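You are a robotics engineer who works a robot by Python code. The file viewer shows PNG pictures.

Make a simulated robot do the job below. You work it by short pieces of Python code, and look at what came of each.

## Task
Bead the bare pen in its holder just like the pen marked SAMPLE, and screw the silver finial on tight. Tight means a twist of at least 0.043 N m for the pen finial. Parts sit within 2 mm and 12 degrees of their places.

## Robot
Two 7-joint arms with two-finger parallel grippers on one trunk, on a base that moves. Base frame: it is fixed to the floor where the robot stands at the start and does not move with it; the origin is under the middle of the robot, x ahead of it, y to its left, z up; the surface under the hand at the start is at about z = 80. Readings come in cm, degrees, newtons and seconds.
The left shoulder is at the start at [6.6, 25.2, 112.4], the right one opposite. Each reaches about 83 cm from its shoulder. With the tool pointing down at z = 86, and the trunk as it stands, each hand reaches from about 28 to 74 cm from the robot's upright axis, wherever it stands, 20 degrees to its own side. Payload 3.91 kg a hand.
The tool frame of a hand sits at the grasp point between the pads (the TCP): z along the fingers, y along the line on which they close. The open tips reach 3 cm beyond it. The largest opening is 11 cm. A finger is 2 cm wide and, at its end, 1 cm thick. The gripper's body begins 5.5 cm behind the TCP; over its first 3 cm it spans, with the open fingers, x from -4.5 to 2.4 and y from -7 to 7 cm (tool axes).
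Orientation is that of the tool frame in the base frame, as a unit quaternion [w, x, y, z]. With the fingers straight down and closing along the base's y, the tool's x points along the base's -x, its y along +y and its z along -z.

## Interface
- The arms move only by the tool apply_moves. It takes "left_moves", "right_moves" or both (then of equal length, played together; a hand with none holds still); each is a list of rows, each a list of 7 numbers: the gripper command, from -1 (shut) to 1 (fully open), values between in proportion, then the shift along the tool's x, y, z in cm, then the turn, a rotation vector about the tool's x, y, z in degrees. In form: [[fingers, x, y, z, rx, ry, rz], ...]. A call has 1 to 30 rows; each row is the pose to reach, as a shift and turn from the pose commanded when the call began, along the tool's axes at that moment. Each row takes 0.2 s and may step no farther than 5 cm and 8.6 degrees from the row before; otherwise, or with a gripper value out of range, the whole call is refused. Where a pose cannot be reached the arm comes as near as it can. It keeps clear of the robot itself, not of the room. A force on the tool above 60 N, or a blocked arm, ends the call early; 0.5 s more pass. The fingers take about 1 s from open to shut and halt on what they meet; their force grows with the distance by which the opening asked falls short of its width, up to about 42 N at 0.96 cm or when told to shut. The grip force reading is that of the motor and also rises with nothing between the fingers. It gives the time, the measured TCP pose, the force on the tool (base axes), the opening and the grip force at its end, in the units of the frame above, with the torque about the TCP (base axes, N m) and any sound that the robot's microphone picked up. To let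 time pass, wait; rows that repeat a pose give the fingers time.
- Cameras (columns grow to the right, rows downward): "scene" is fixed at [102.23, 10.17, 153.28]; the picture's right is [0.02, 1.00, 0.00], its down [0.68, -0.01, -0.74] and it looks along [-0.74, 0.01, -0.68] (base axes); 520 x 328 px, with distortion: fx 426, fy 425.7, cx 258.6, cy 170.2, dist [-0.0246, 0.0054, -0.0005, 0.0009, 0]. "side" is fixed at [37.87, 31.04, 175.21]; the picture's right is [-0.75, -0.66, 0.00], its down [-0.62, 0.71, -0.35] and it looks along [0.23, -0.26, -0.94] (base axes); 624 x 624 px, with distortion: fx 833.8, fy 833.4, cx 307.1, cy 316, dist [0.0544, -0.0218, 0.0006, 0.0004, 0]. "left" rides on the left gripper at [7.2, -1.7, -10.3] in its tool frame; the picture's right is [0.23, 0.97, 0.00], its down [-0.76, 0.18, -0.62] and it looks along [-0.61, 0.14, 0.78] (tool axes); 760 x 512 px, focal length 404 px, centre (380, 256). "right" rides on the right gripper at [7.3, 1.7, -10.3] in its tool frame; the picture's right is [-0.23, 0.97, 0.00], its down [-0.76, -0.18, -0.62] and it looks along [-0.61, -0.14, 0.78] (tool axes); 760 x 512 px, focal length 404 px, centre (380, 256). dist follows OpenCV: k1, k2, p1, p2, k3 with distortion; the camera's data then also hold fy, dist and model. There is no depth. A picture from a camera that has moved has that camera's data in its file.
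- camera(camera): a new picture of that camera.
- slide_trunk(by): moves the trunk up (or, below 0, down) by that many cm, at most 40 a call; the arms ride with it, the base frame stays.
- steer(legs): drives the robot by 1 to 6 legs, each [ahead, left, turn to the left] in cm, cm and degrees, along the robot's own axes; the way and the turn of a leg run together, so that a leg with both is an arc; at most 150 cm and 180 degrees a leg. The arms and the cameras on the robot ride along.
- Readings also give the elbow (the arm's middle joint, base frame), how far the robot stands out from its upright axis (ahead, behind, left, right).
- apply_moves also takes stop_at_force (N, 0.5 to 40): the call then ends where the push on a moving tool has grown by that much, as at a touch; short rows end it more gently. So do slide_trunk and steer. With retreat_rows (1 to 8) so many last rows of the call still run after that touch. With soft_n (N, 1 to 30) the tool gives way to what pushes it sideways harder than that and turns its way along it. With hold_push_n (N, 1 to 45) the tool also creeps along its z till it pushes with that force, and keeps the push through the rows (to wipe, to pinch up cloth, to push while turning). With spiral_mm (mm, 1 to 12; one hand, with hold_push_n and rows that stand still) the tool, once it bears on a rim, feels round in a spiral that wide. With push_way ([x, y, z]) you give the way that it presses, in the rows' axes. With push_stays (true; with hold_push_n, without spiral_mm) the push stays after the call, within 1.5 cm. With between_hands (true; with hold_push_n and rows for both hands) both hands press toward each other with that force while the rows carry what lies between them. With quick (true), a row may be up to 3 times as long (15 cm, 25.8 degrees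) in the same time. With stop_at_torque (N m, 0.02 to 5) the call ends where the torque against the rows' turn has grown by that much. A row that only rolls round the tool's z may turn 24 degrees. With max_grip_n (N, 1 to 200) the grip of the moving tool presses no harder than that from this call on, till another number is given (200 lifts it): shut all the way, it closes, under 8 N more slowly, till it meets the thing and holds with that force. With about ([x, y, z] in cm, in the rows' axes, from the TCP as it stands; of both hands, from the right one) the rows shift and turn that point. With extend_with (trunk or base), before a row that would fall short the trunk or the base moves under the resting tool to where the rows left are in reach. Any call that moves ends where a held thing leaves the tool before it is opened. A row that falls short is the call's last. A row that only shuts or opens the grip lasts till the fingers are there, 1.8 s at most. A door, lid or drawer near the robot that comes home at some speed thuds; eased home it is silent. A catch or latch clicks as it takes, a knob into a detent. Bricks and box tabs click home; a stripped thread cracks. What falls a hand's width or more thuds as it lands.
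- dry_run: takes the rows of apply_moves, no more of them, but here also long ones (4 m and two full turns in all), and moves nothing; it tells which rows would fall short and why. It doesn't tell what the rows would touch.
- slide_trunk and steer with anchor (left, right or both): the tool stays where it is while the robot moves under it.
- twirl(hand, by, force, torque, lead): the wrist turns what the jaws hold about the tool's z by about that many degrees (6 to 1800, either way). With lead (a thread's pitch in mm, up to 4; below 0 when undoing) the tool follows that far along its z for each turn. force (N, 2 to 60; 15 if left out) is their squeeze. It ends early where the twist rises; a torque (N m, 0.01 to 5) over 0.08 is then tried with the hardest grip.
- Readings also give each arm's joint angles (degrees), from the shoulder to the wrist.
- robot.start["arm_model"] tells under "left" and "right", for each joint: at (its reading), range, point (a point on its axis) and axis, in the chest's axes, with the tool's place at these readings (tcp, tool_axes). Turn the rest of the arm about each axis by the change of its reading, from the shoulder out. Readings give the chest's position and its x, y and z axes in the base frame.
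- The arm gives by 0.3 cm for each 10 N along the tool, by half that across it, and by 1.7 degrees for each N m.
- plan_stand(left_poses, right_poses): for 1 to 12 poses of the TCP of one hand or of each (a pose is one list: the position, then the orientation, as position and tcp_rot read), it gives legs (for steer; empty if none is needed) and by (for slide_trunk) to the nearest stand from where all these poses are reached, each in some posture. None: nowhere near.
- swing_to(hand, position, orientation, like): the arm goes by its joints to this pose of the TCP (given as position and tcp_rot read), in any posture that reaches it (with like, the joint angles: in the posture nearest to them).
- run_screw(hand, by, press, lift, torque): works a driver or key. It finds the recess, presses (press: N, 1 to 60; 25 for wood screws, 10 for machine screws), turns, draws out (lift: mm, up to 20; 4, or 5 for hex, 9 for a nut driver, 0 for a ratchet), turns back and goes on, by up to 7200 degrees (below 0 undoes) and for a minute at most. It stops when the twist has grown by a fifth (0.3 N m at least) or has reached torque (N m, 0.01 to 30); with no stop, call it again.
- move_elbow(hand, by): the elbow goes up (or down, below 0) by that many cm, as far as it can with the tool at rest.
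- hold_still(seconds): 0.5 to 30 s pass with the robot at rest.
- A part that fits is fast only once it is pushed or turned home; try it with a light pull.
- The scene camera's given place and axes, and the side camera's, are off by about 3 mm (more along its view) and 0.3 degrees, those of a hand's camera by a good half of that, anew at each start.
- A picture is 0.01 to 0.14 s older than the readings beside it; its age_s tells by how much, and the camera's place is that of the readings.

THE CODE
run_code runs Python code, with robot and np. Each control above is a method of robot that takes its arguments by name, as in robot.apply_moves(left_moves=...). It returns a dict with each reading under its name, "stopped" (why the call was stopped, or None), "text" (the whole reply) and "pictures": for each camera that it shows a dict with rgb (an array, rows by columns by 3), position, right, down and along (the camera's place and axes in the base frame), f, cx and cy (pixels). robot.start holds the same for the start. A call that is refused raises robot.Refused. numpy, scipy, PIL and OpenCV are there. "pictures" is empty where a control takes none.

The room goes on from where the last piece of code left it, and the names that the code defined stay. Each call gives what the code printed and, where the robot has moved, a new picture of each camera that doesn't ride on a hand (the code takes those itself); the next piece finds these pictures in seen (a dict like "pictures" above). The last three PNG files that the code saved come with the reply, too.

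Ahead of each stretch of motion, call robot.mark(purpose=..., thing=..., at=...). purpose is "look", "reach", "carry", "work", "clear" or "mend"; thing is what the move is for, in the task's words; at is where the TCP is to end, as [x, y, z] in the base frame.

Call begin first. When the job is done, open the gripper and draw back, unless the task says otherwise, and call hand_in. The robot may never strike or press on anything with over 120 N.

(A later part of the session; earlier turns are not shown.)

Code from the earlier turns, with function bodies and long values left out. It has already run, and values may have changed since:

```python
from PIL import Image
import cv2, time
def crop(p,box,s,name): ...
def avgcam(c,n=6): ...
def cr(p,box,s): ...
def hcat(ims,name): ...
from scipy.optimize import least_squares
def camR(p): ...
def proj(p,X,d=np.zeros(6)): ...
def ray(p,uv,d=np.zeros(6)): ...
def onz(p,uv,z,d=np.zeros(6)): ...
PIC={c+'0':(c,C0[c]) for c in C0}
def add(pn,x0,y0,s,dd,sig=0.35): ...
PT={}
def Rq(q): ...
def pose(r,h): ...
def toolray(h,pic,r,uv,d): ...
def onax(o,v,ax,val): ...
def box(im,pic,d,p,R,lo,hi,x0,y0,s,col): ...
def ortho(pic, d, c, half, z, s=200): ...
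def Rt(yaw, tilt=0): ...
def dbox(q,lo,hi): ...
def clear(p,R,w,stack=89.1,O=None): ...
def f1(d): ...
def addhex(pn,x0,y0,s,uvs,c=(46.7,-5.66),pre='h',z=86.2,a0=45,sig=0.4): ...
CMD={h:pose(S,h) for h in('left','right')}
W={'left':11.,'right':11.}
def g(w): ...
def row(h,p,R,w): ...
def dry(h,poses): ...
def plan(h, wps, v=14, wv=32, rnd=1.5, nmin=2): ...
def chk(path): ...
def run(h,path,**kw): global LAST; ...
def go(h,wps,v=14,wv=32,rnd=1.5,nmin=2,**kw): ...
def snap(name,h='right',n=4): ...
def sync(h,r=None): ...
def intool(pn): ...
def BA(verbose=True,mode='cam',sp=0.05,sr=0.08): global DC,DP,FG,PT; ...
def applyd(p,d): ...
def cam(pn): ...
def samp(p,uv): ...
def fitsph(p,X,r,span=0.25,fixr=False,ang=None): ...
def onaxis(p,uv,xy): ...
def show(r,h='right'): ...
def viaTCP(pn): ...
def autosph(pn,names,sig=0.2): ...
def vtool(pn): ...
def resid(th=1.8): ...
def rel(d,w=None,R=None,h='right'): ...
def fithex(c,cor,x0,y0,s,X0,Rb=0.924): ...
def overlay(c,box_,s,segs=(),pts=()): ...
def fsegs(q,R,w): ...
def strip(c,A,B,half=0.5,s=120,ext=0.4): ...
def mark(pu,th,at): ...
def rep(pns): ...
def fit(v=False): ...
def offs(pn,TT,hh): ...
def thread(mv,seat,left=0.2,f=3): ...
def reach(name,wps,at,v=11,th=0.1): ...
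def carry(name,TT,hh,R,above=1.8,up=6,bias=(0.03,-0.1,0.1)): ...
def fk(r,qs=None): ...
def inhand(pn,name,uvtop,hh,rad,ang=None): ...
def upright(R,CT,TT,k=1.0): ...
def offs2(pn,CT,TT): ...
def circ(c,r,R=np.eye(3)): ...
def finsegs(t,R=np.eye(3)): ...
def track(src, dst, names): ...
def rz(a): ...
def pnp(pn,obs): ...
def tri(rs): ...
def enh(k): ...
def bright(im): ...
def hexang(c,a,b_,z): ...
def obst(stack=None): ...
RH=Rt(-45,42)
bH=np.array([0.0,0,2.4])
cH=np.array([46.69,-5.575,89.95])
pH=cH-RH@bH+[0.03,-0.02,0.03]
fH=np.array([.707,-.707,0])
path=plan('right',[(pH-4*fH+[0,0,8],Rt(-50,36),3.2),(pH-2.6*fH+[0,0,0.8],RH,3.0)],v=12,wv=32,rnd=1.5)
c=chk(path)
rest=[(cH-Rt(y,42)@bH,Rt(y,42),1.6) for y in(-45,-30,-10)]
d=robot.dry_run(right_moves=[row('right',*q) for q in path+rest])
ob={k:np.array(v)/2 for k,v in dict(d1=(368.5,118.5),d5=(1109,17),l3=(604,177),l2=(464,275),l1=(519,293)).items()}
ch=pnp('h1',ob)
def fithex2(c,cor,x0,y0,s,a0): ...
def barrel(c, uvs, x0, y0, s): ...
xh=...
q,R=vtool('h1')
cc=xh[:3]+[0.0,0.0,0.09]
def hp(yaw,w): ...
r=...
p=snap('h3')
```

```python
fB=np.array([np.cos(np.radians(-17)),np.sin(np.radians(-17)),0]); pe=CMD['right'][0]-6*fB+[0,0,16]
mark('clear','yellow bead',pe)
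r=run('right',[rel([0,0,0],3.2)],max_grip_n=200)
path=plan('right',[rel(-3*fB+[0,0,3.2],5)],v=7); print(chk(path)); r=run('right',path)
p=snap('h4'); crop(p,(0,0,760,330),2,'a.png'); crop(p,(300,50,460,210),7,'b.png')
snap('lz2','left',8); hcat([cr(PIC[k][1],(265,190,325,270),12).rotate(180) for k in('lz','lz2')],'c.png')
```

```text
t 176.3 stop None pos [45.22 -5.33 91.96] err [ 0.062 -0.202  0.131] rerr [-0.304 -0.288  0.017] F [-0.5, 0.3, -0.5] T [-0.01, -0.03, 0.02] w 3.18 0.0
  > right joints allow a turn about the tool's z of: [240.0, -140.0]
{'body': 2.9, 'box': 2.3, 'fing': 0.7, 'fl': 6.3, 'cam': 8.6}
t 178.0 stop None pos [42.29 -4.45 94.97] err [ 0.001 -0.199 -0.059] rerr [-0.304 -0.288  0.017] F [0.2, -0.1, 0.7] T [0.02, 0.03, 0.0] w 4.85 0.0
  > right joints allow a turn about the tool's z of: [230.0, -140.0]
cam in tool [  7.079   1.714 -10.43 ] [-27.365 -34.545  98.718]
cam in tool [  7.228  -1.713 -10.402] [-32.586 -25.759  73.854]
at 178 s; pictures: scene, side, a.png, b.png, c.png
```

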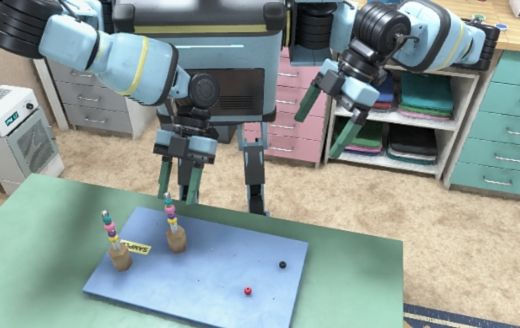

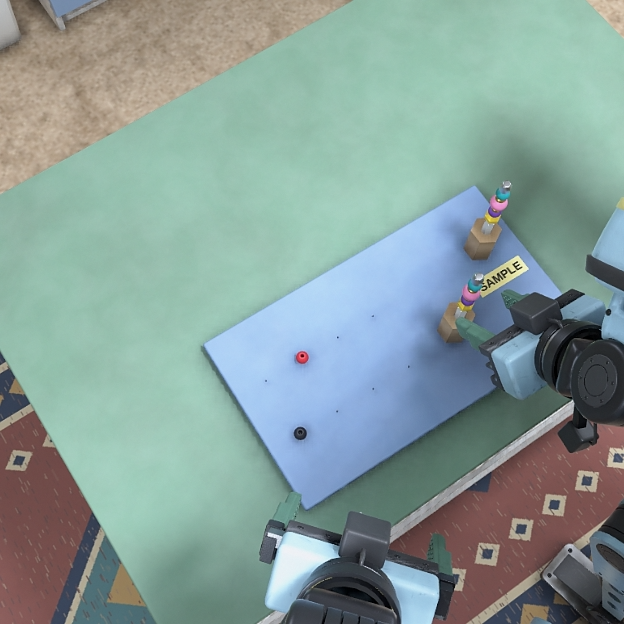

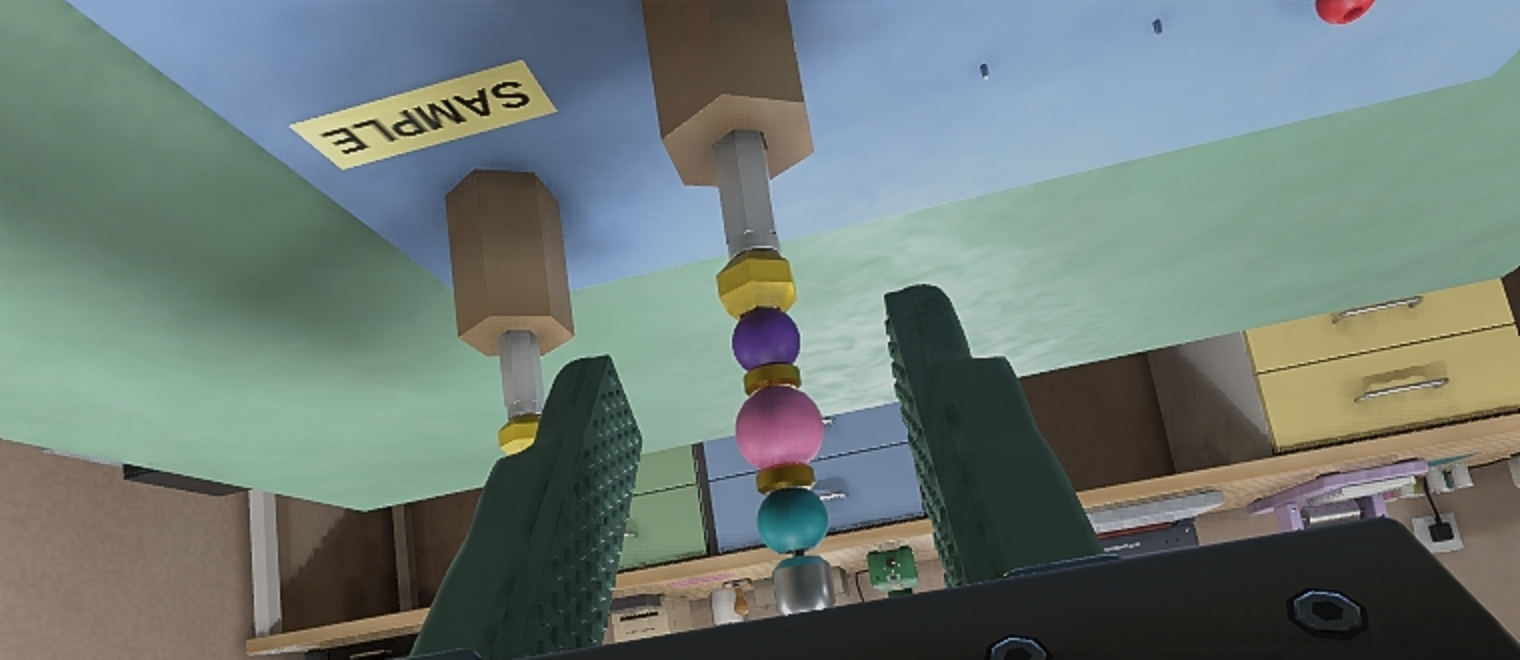

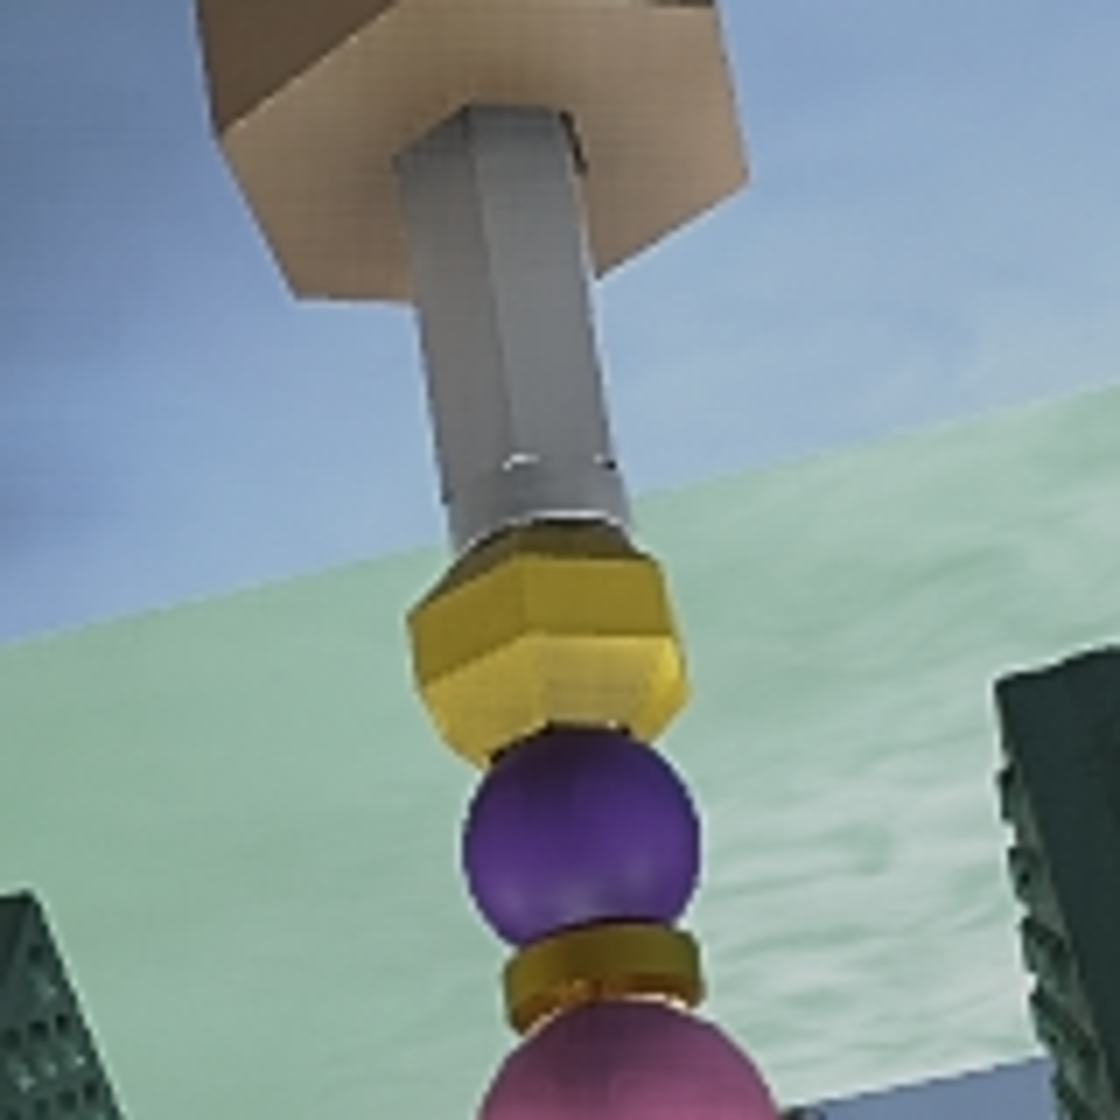

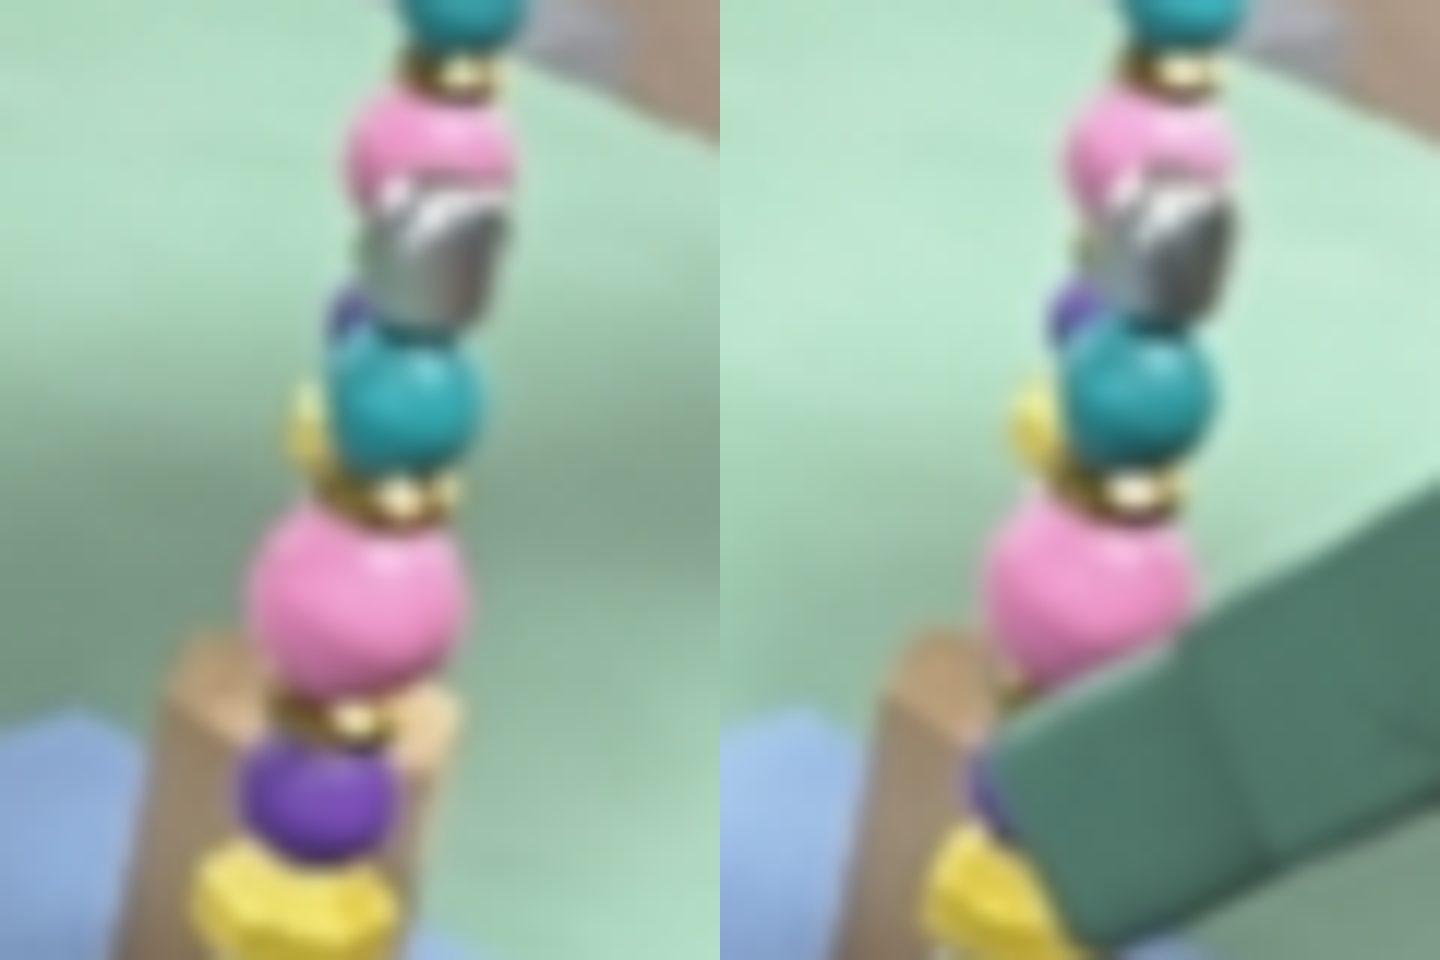

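```python
ob={k:np.array(v)/2 for k,v in dict(d5=(984.5,71),d7=(1158,26.5),l3=(522,59.5),l4=(559,111),l2=(289,125),l1=(343,170),sba=(536,171),sbc=(475,170),sb=(575,334)).items()}
ob.update({k:np.array(v)/7+[300,50] for k,v in dict(h3=(217,135),h4=(296,300),h0=(750,178),h1=(716,8)).items()})
ch=pnp('h4',ob)
xh=fithex2(ch,{(0,-1):(521,557),(0,1):(529,633),(1,-1):(658,559),(1,1):(671,636),(-1,1):(415,684),(-1,-1):(406,613)},300,50,7,165)
def elev(c,xy,z0=88.5,z1=98,s=105,half=1.4):
    v=np.array(xy)-c['position'][:2]; e=np.array([v[1],-v[0],0])/np.hypot(*v)
    z=z1-(np.arange(int((z1-z0)*s))+.5)/s; u=(np.arange(int(2*half*s))+.5)/s-half
    Q=np.array([*xy,0])+z[:,None,None]*np.array([0,0,1])+u[None,:,None]*e
    uv=proj(c,Q.reshape(-1,3)).reshape(len(z),len(u),2).astype(np.float32)-.5
    im=cv2.remap(c['rgb'],uv[...,0],uv[...,1],cv2.INTER_CUBIC)
    for zz in np.arange(89,98): im[int((z1-zz)*s),::6]=(255,0,0)
    return Image.fromarray(im)
hcat([elev(cam('y5'),PT['steal'][:2]),elev(cam('y2'),PT['steal'][:2]),elev(ch,xh[:2])],'a.png'); print(cam('y2')['position'],ch['position'])
for n,z,rad in(('purple',91.28,.745),('pink',93.31,.945),('teal',95.34,.745)):
    Y,uv,rr,e=fitsph(ch,np.array([*xh[:2],z]),rad,0.2); print(n,Y,rr,PT['s'+n][2])
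```

```text
h4 [ 0.629 -0.006 -0.339 -0.282 -1.507 -0.572] 59.472098364855555
hex [ 46.646  -5.679  90.015 160.922] mod60 40.922402716366605 1.3072934119570334
[ 33.635 -16.77  100.022] [31.135  1.438 97.95 ]
purple [46.673 -5.66  91.323] 0.7573174173692742 91.31126526243581
pink [46.675 -5.65  93.364] 0.9626419148195239 93.31428133804914
teal [46.664 -5.654 95.383] 0.7502150881157585 95.30588063040773
at 178 s; pictures: a.png
```

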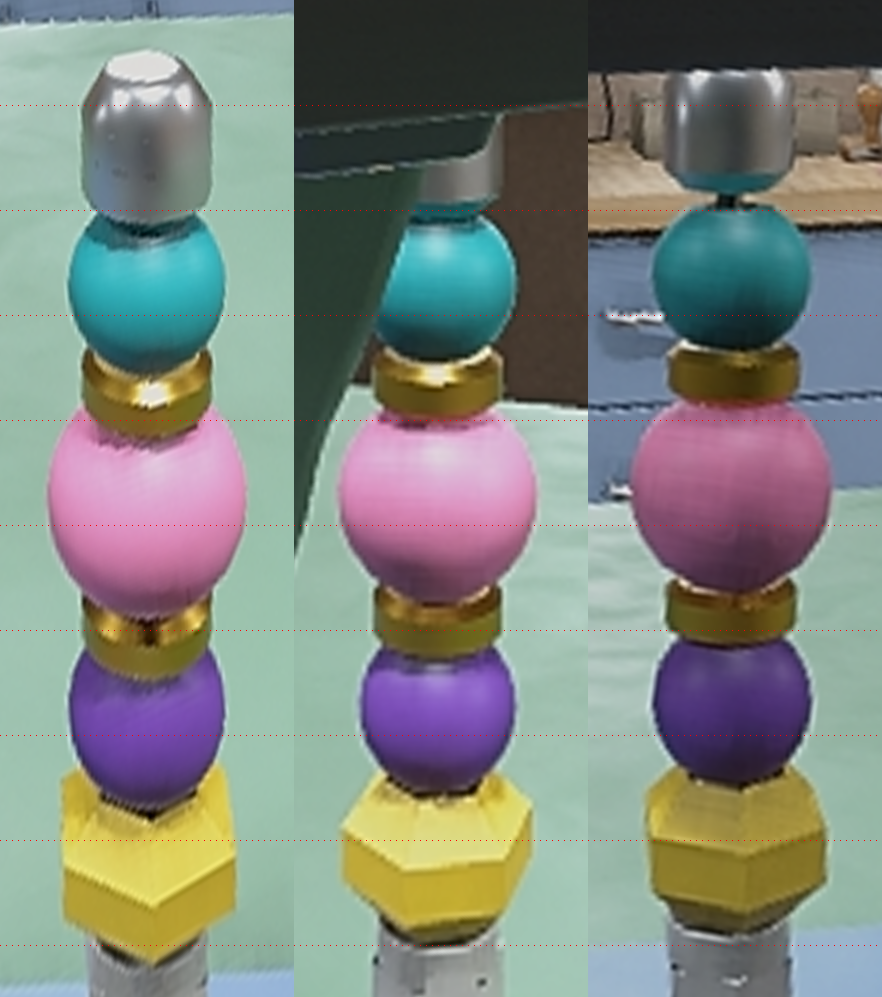

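```python
for k in('sba','sbc','sb'): ob.pop(k)
ch=pnp('h4',ob)
xh=fithex2(ch,{(0,-1):(521,557),(0,1):(529,633),(1,-1):(658,559),(1,1):(671,636),(-1,1):(415,684),(-1,-1):(406,613)},300,50,7,165)
for n,z,rad in(('purple',91.28,.745),('pink',93.31,.945),('teal',95.34,.745)):
    Y,uv,rr,e=fitsph(ch,np.array([*xh[:2],z]),rad,0.2); print(n,Y,rr,PT['s'+n][2])
hcat([elev(c_,xy,94.3,97.8,260,0.9) for c_,xy in((cam('y2'),PT['steal'][:2]),(ch,xh[:2]),(cam('y2'),PT['rodt'][:2]))],'a.png')
path=plan('right',[rel(-3*fB+[0,-2,11],9,Rt(-17,30))],v=11); print(chk(path))
d=robot.dry_run(right_moves=[row('right',*q) for q in path]); print(d['text'])
if 'every row' in d['text']:
    mark('clear','beaded pen',path[-1][0]); r=run('right',path)
```

```text
h4 [ 0.089 -0.002  0.067  0.155 -0.075 -0.035] 2.3400120303155703
hex [ 46.677  -5.733  89.958 161.571] mod60 41.571012343803744 2.047666006719453
purple [46.673 -5.714 91.251] 0.7424381046257799 91.31126526243581
pink [46.662 -5.728 93.251] 0.9436175338809417 93.31428133804914
teal [46.648 -5.761 95.233] 0.7355922250289737 95.30588063040773
Traceback (most recent call last):
  File "code77", line 7, in <module>
    hcat([elev(c_,xy,94.3,97.8,260,0.9) for c_,xy in((cam('y2'),PT['steal'][:2]),(ch,xh[:2]),(cam('y2'),PT['rodt'][:2]))],'a.png')
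          ~~~~^^^^^^^^^^^^^^^^^^^^^^^^^
  File "code76", line 12, in elev
    for zz in np.arange(89,98): im[int((z1-zz)*s),::6]=(255,0,0)
                                ~~^^^^^^^^^^^^^^^^^^^^
IndexError: index 2287 is out of bounds for axis 0 with size 910
at 178 s; pictures: none, as the robot has not moved
```

```python
hcat([elev(c_,xy,88.5,98,250,0.9).crop((0,0,450,900)) for c_,xy in((cam('y2'),PT['steal'][:2]),(ch,xh[:2]),(cam('y2'),PT['rodt'][:2]))],'a.png')
path=plan('right',[rel(-3*fB+[0,-2,11],9,Rt(-17,30))],v=11); print(chk(path))
d=robot.dry_run(right_moves=[row('right',*q) for q in path]); print(d['text'])
if 'every row' in d['text']:
    mark('clear','beaded pen',path[-1][0]); r=run('right',path)
```

```text
{'body': 7.0, 'box': 6.8, 'fing': 2.2, 'fl': 10.8, 'cam': 11.8}
every row is in reach
t 180.1 stop None pos [ 39.51  -5.48 106.06] err [ 0.09  -0.106  0.031] rerr [-0.109 -0.22  -0.043] F [0.3, -0.1, -0.1] T [0.01, -0.03, 0.01] w 9.06 0.1
  > right joints allow a turn about the tool's z of: [230.0, -110.0]
at 180 s; pictures: scene, side, a.png
```

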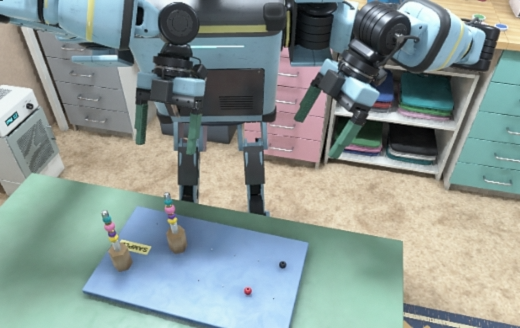

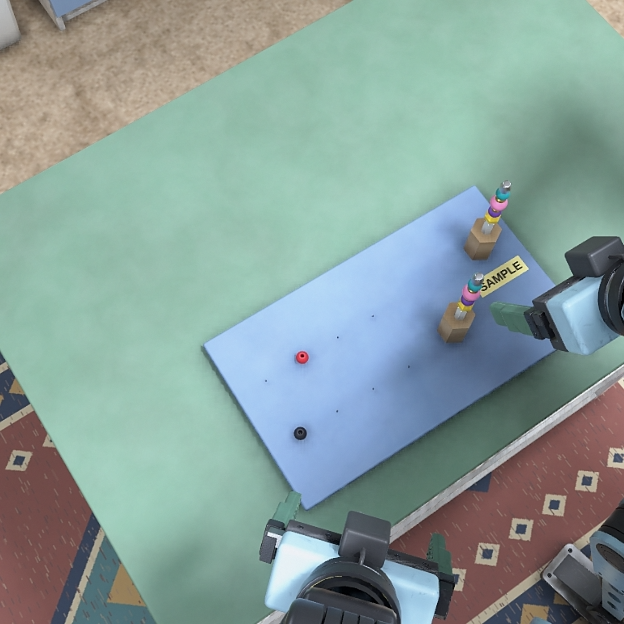

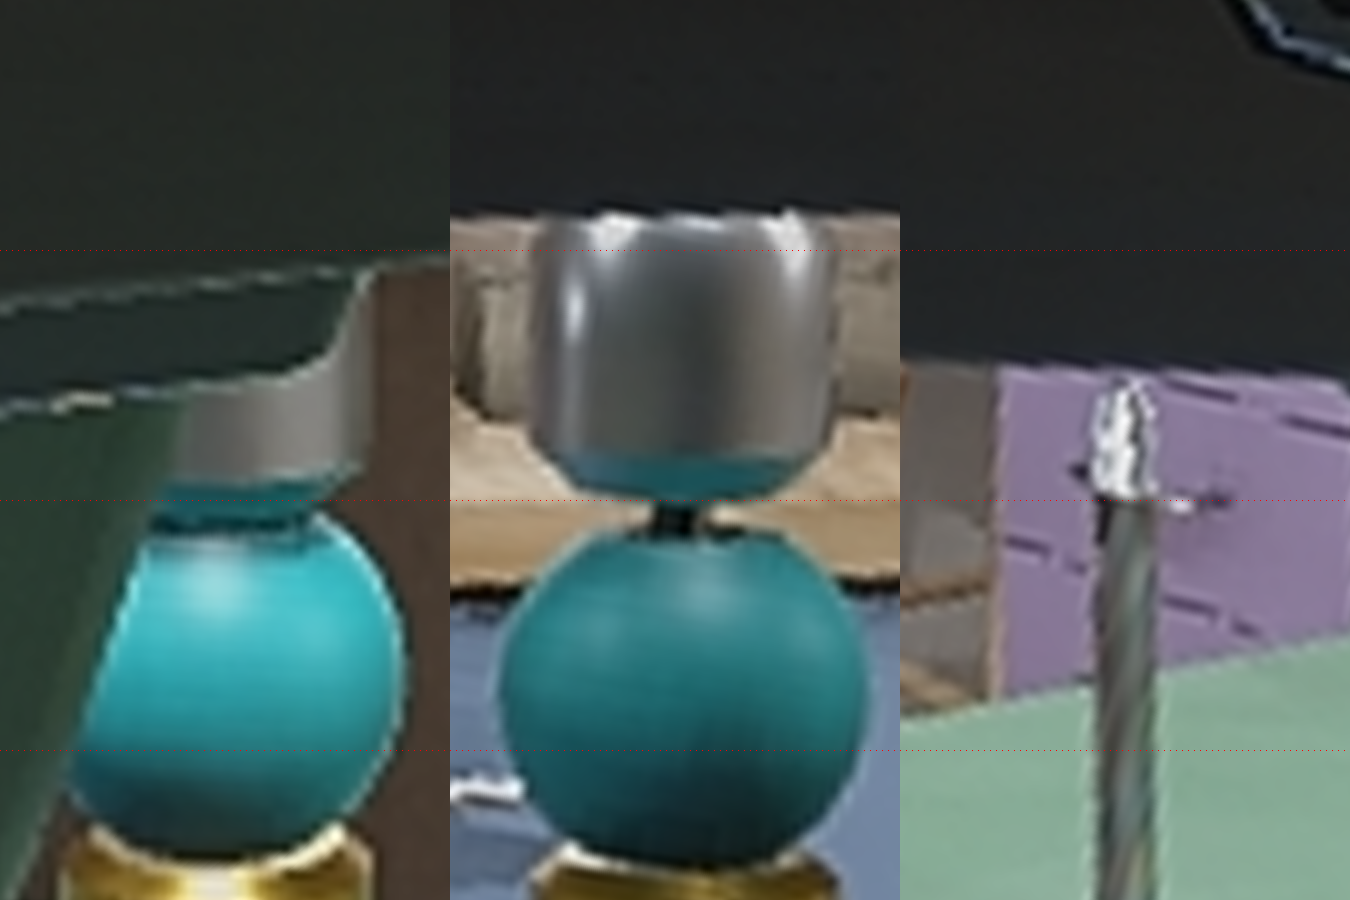

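Request:
hand_in()

```text
Handed in.
```

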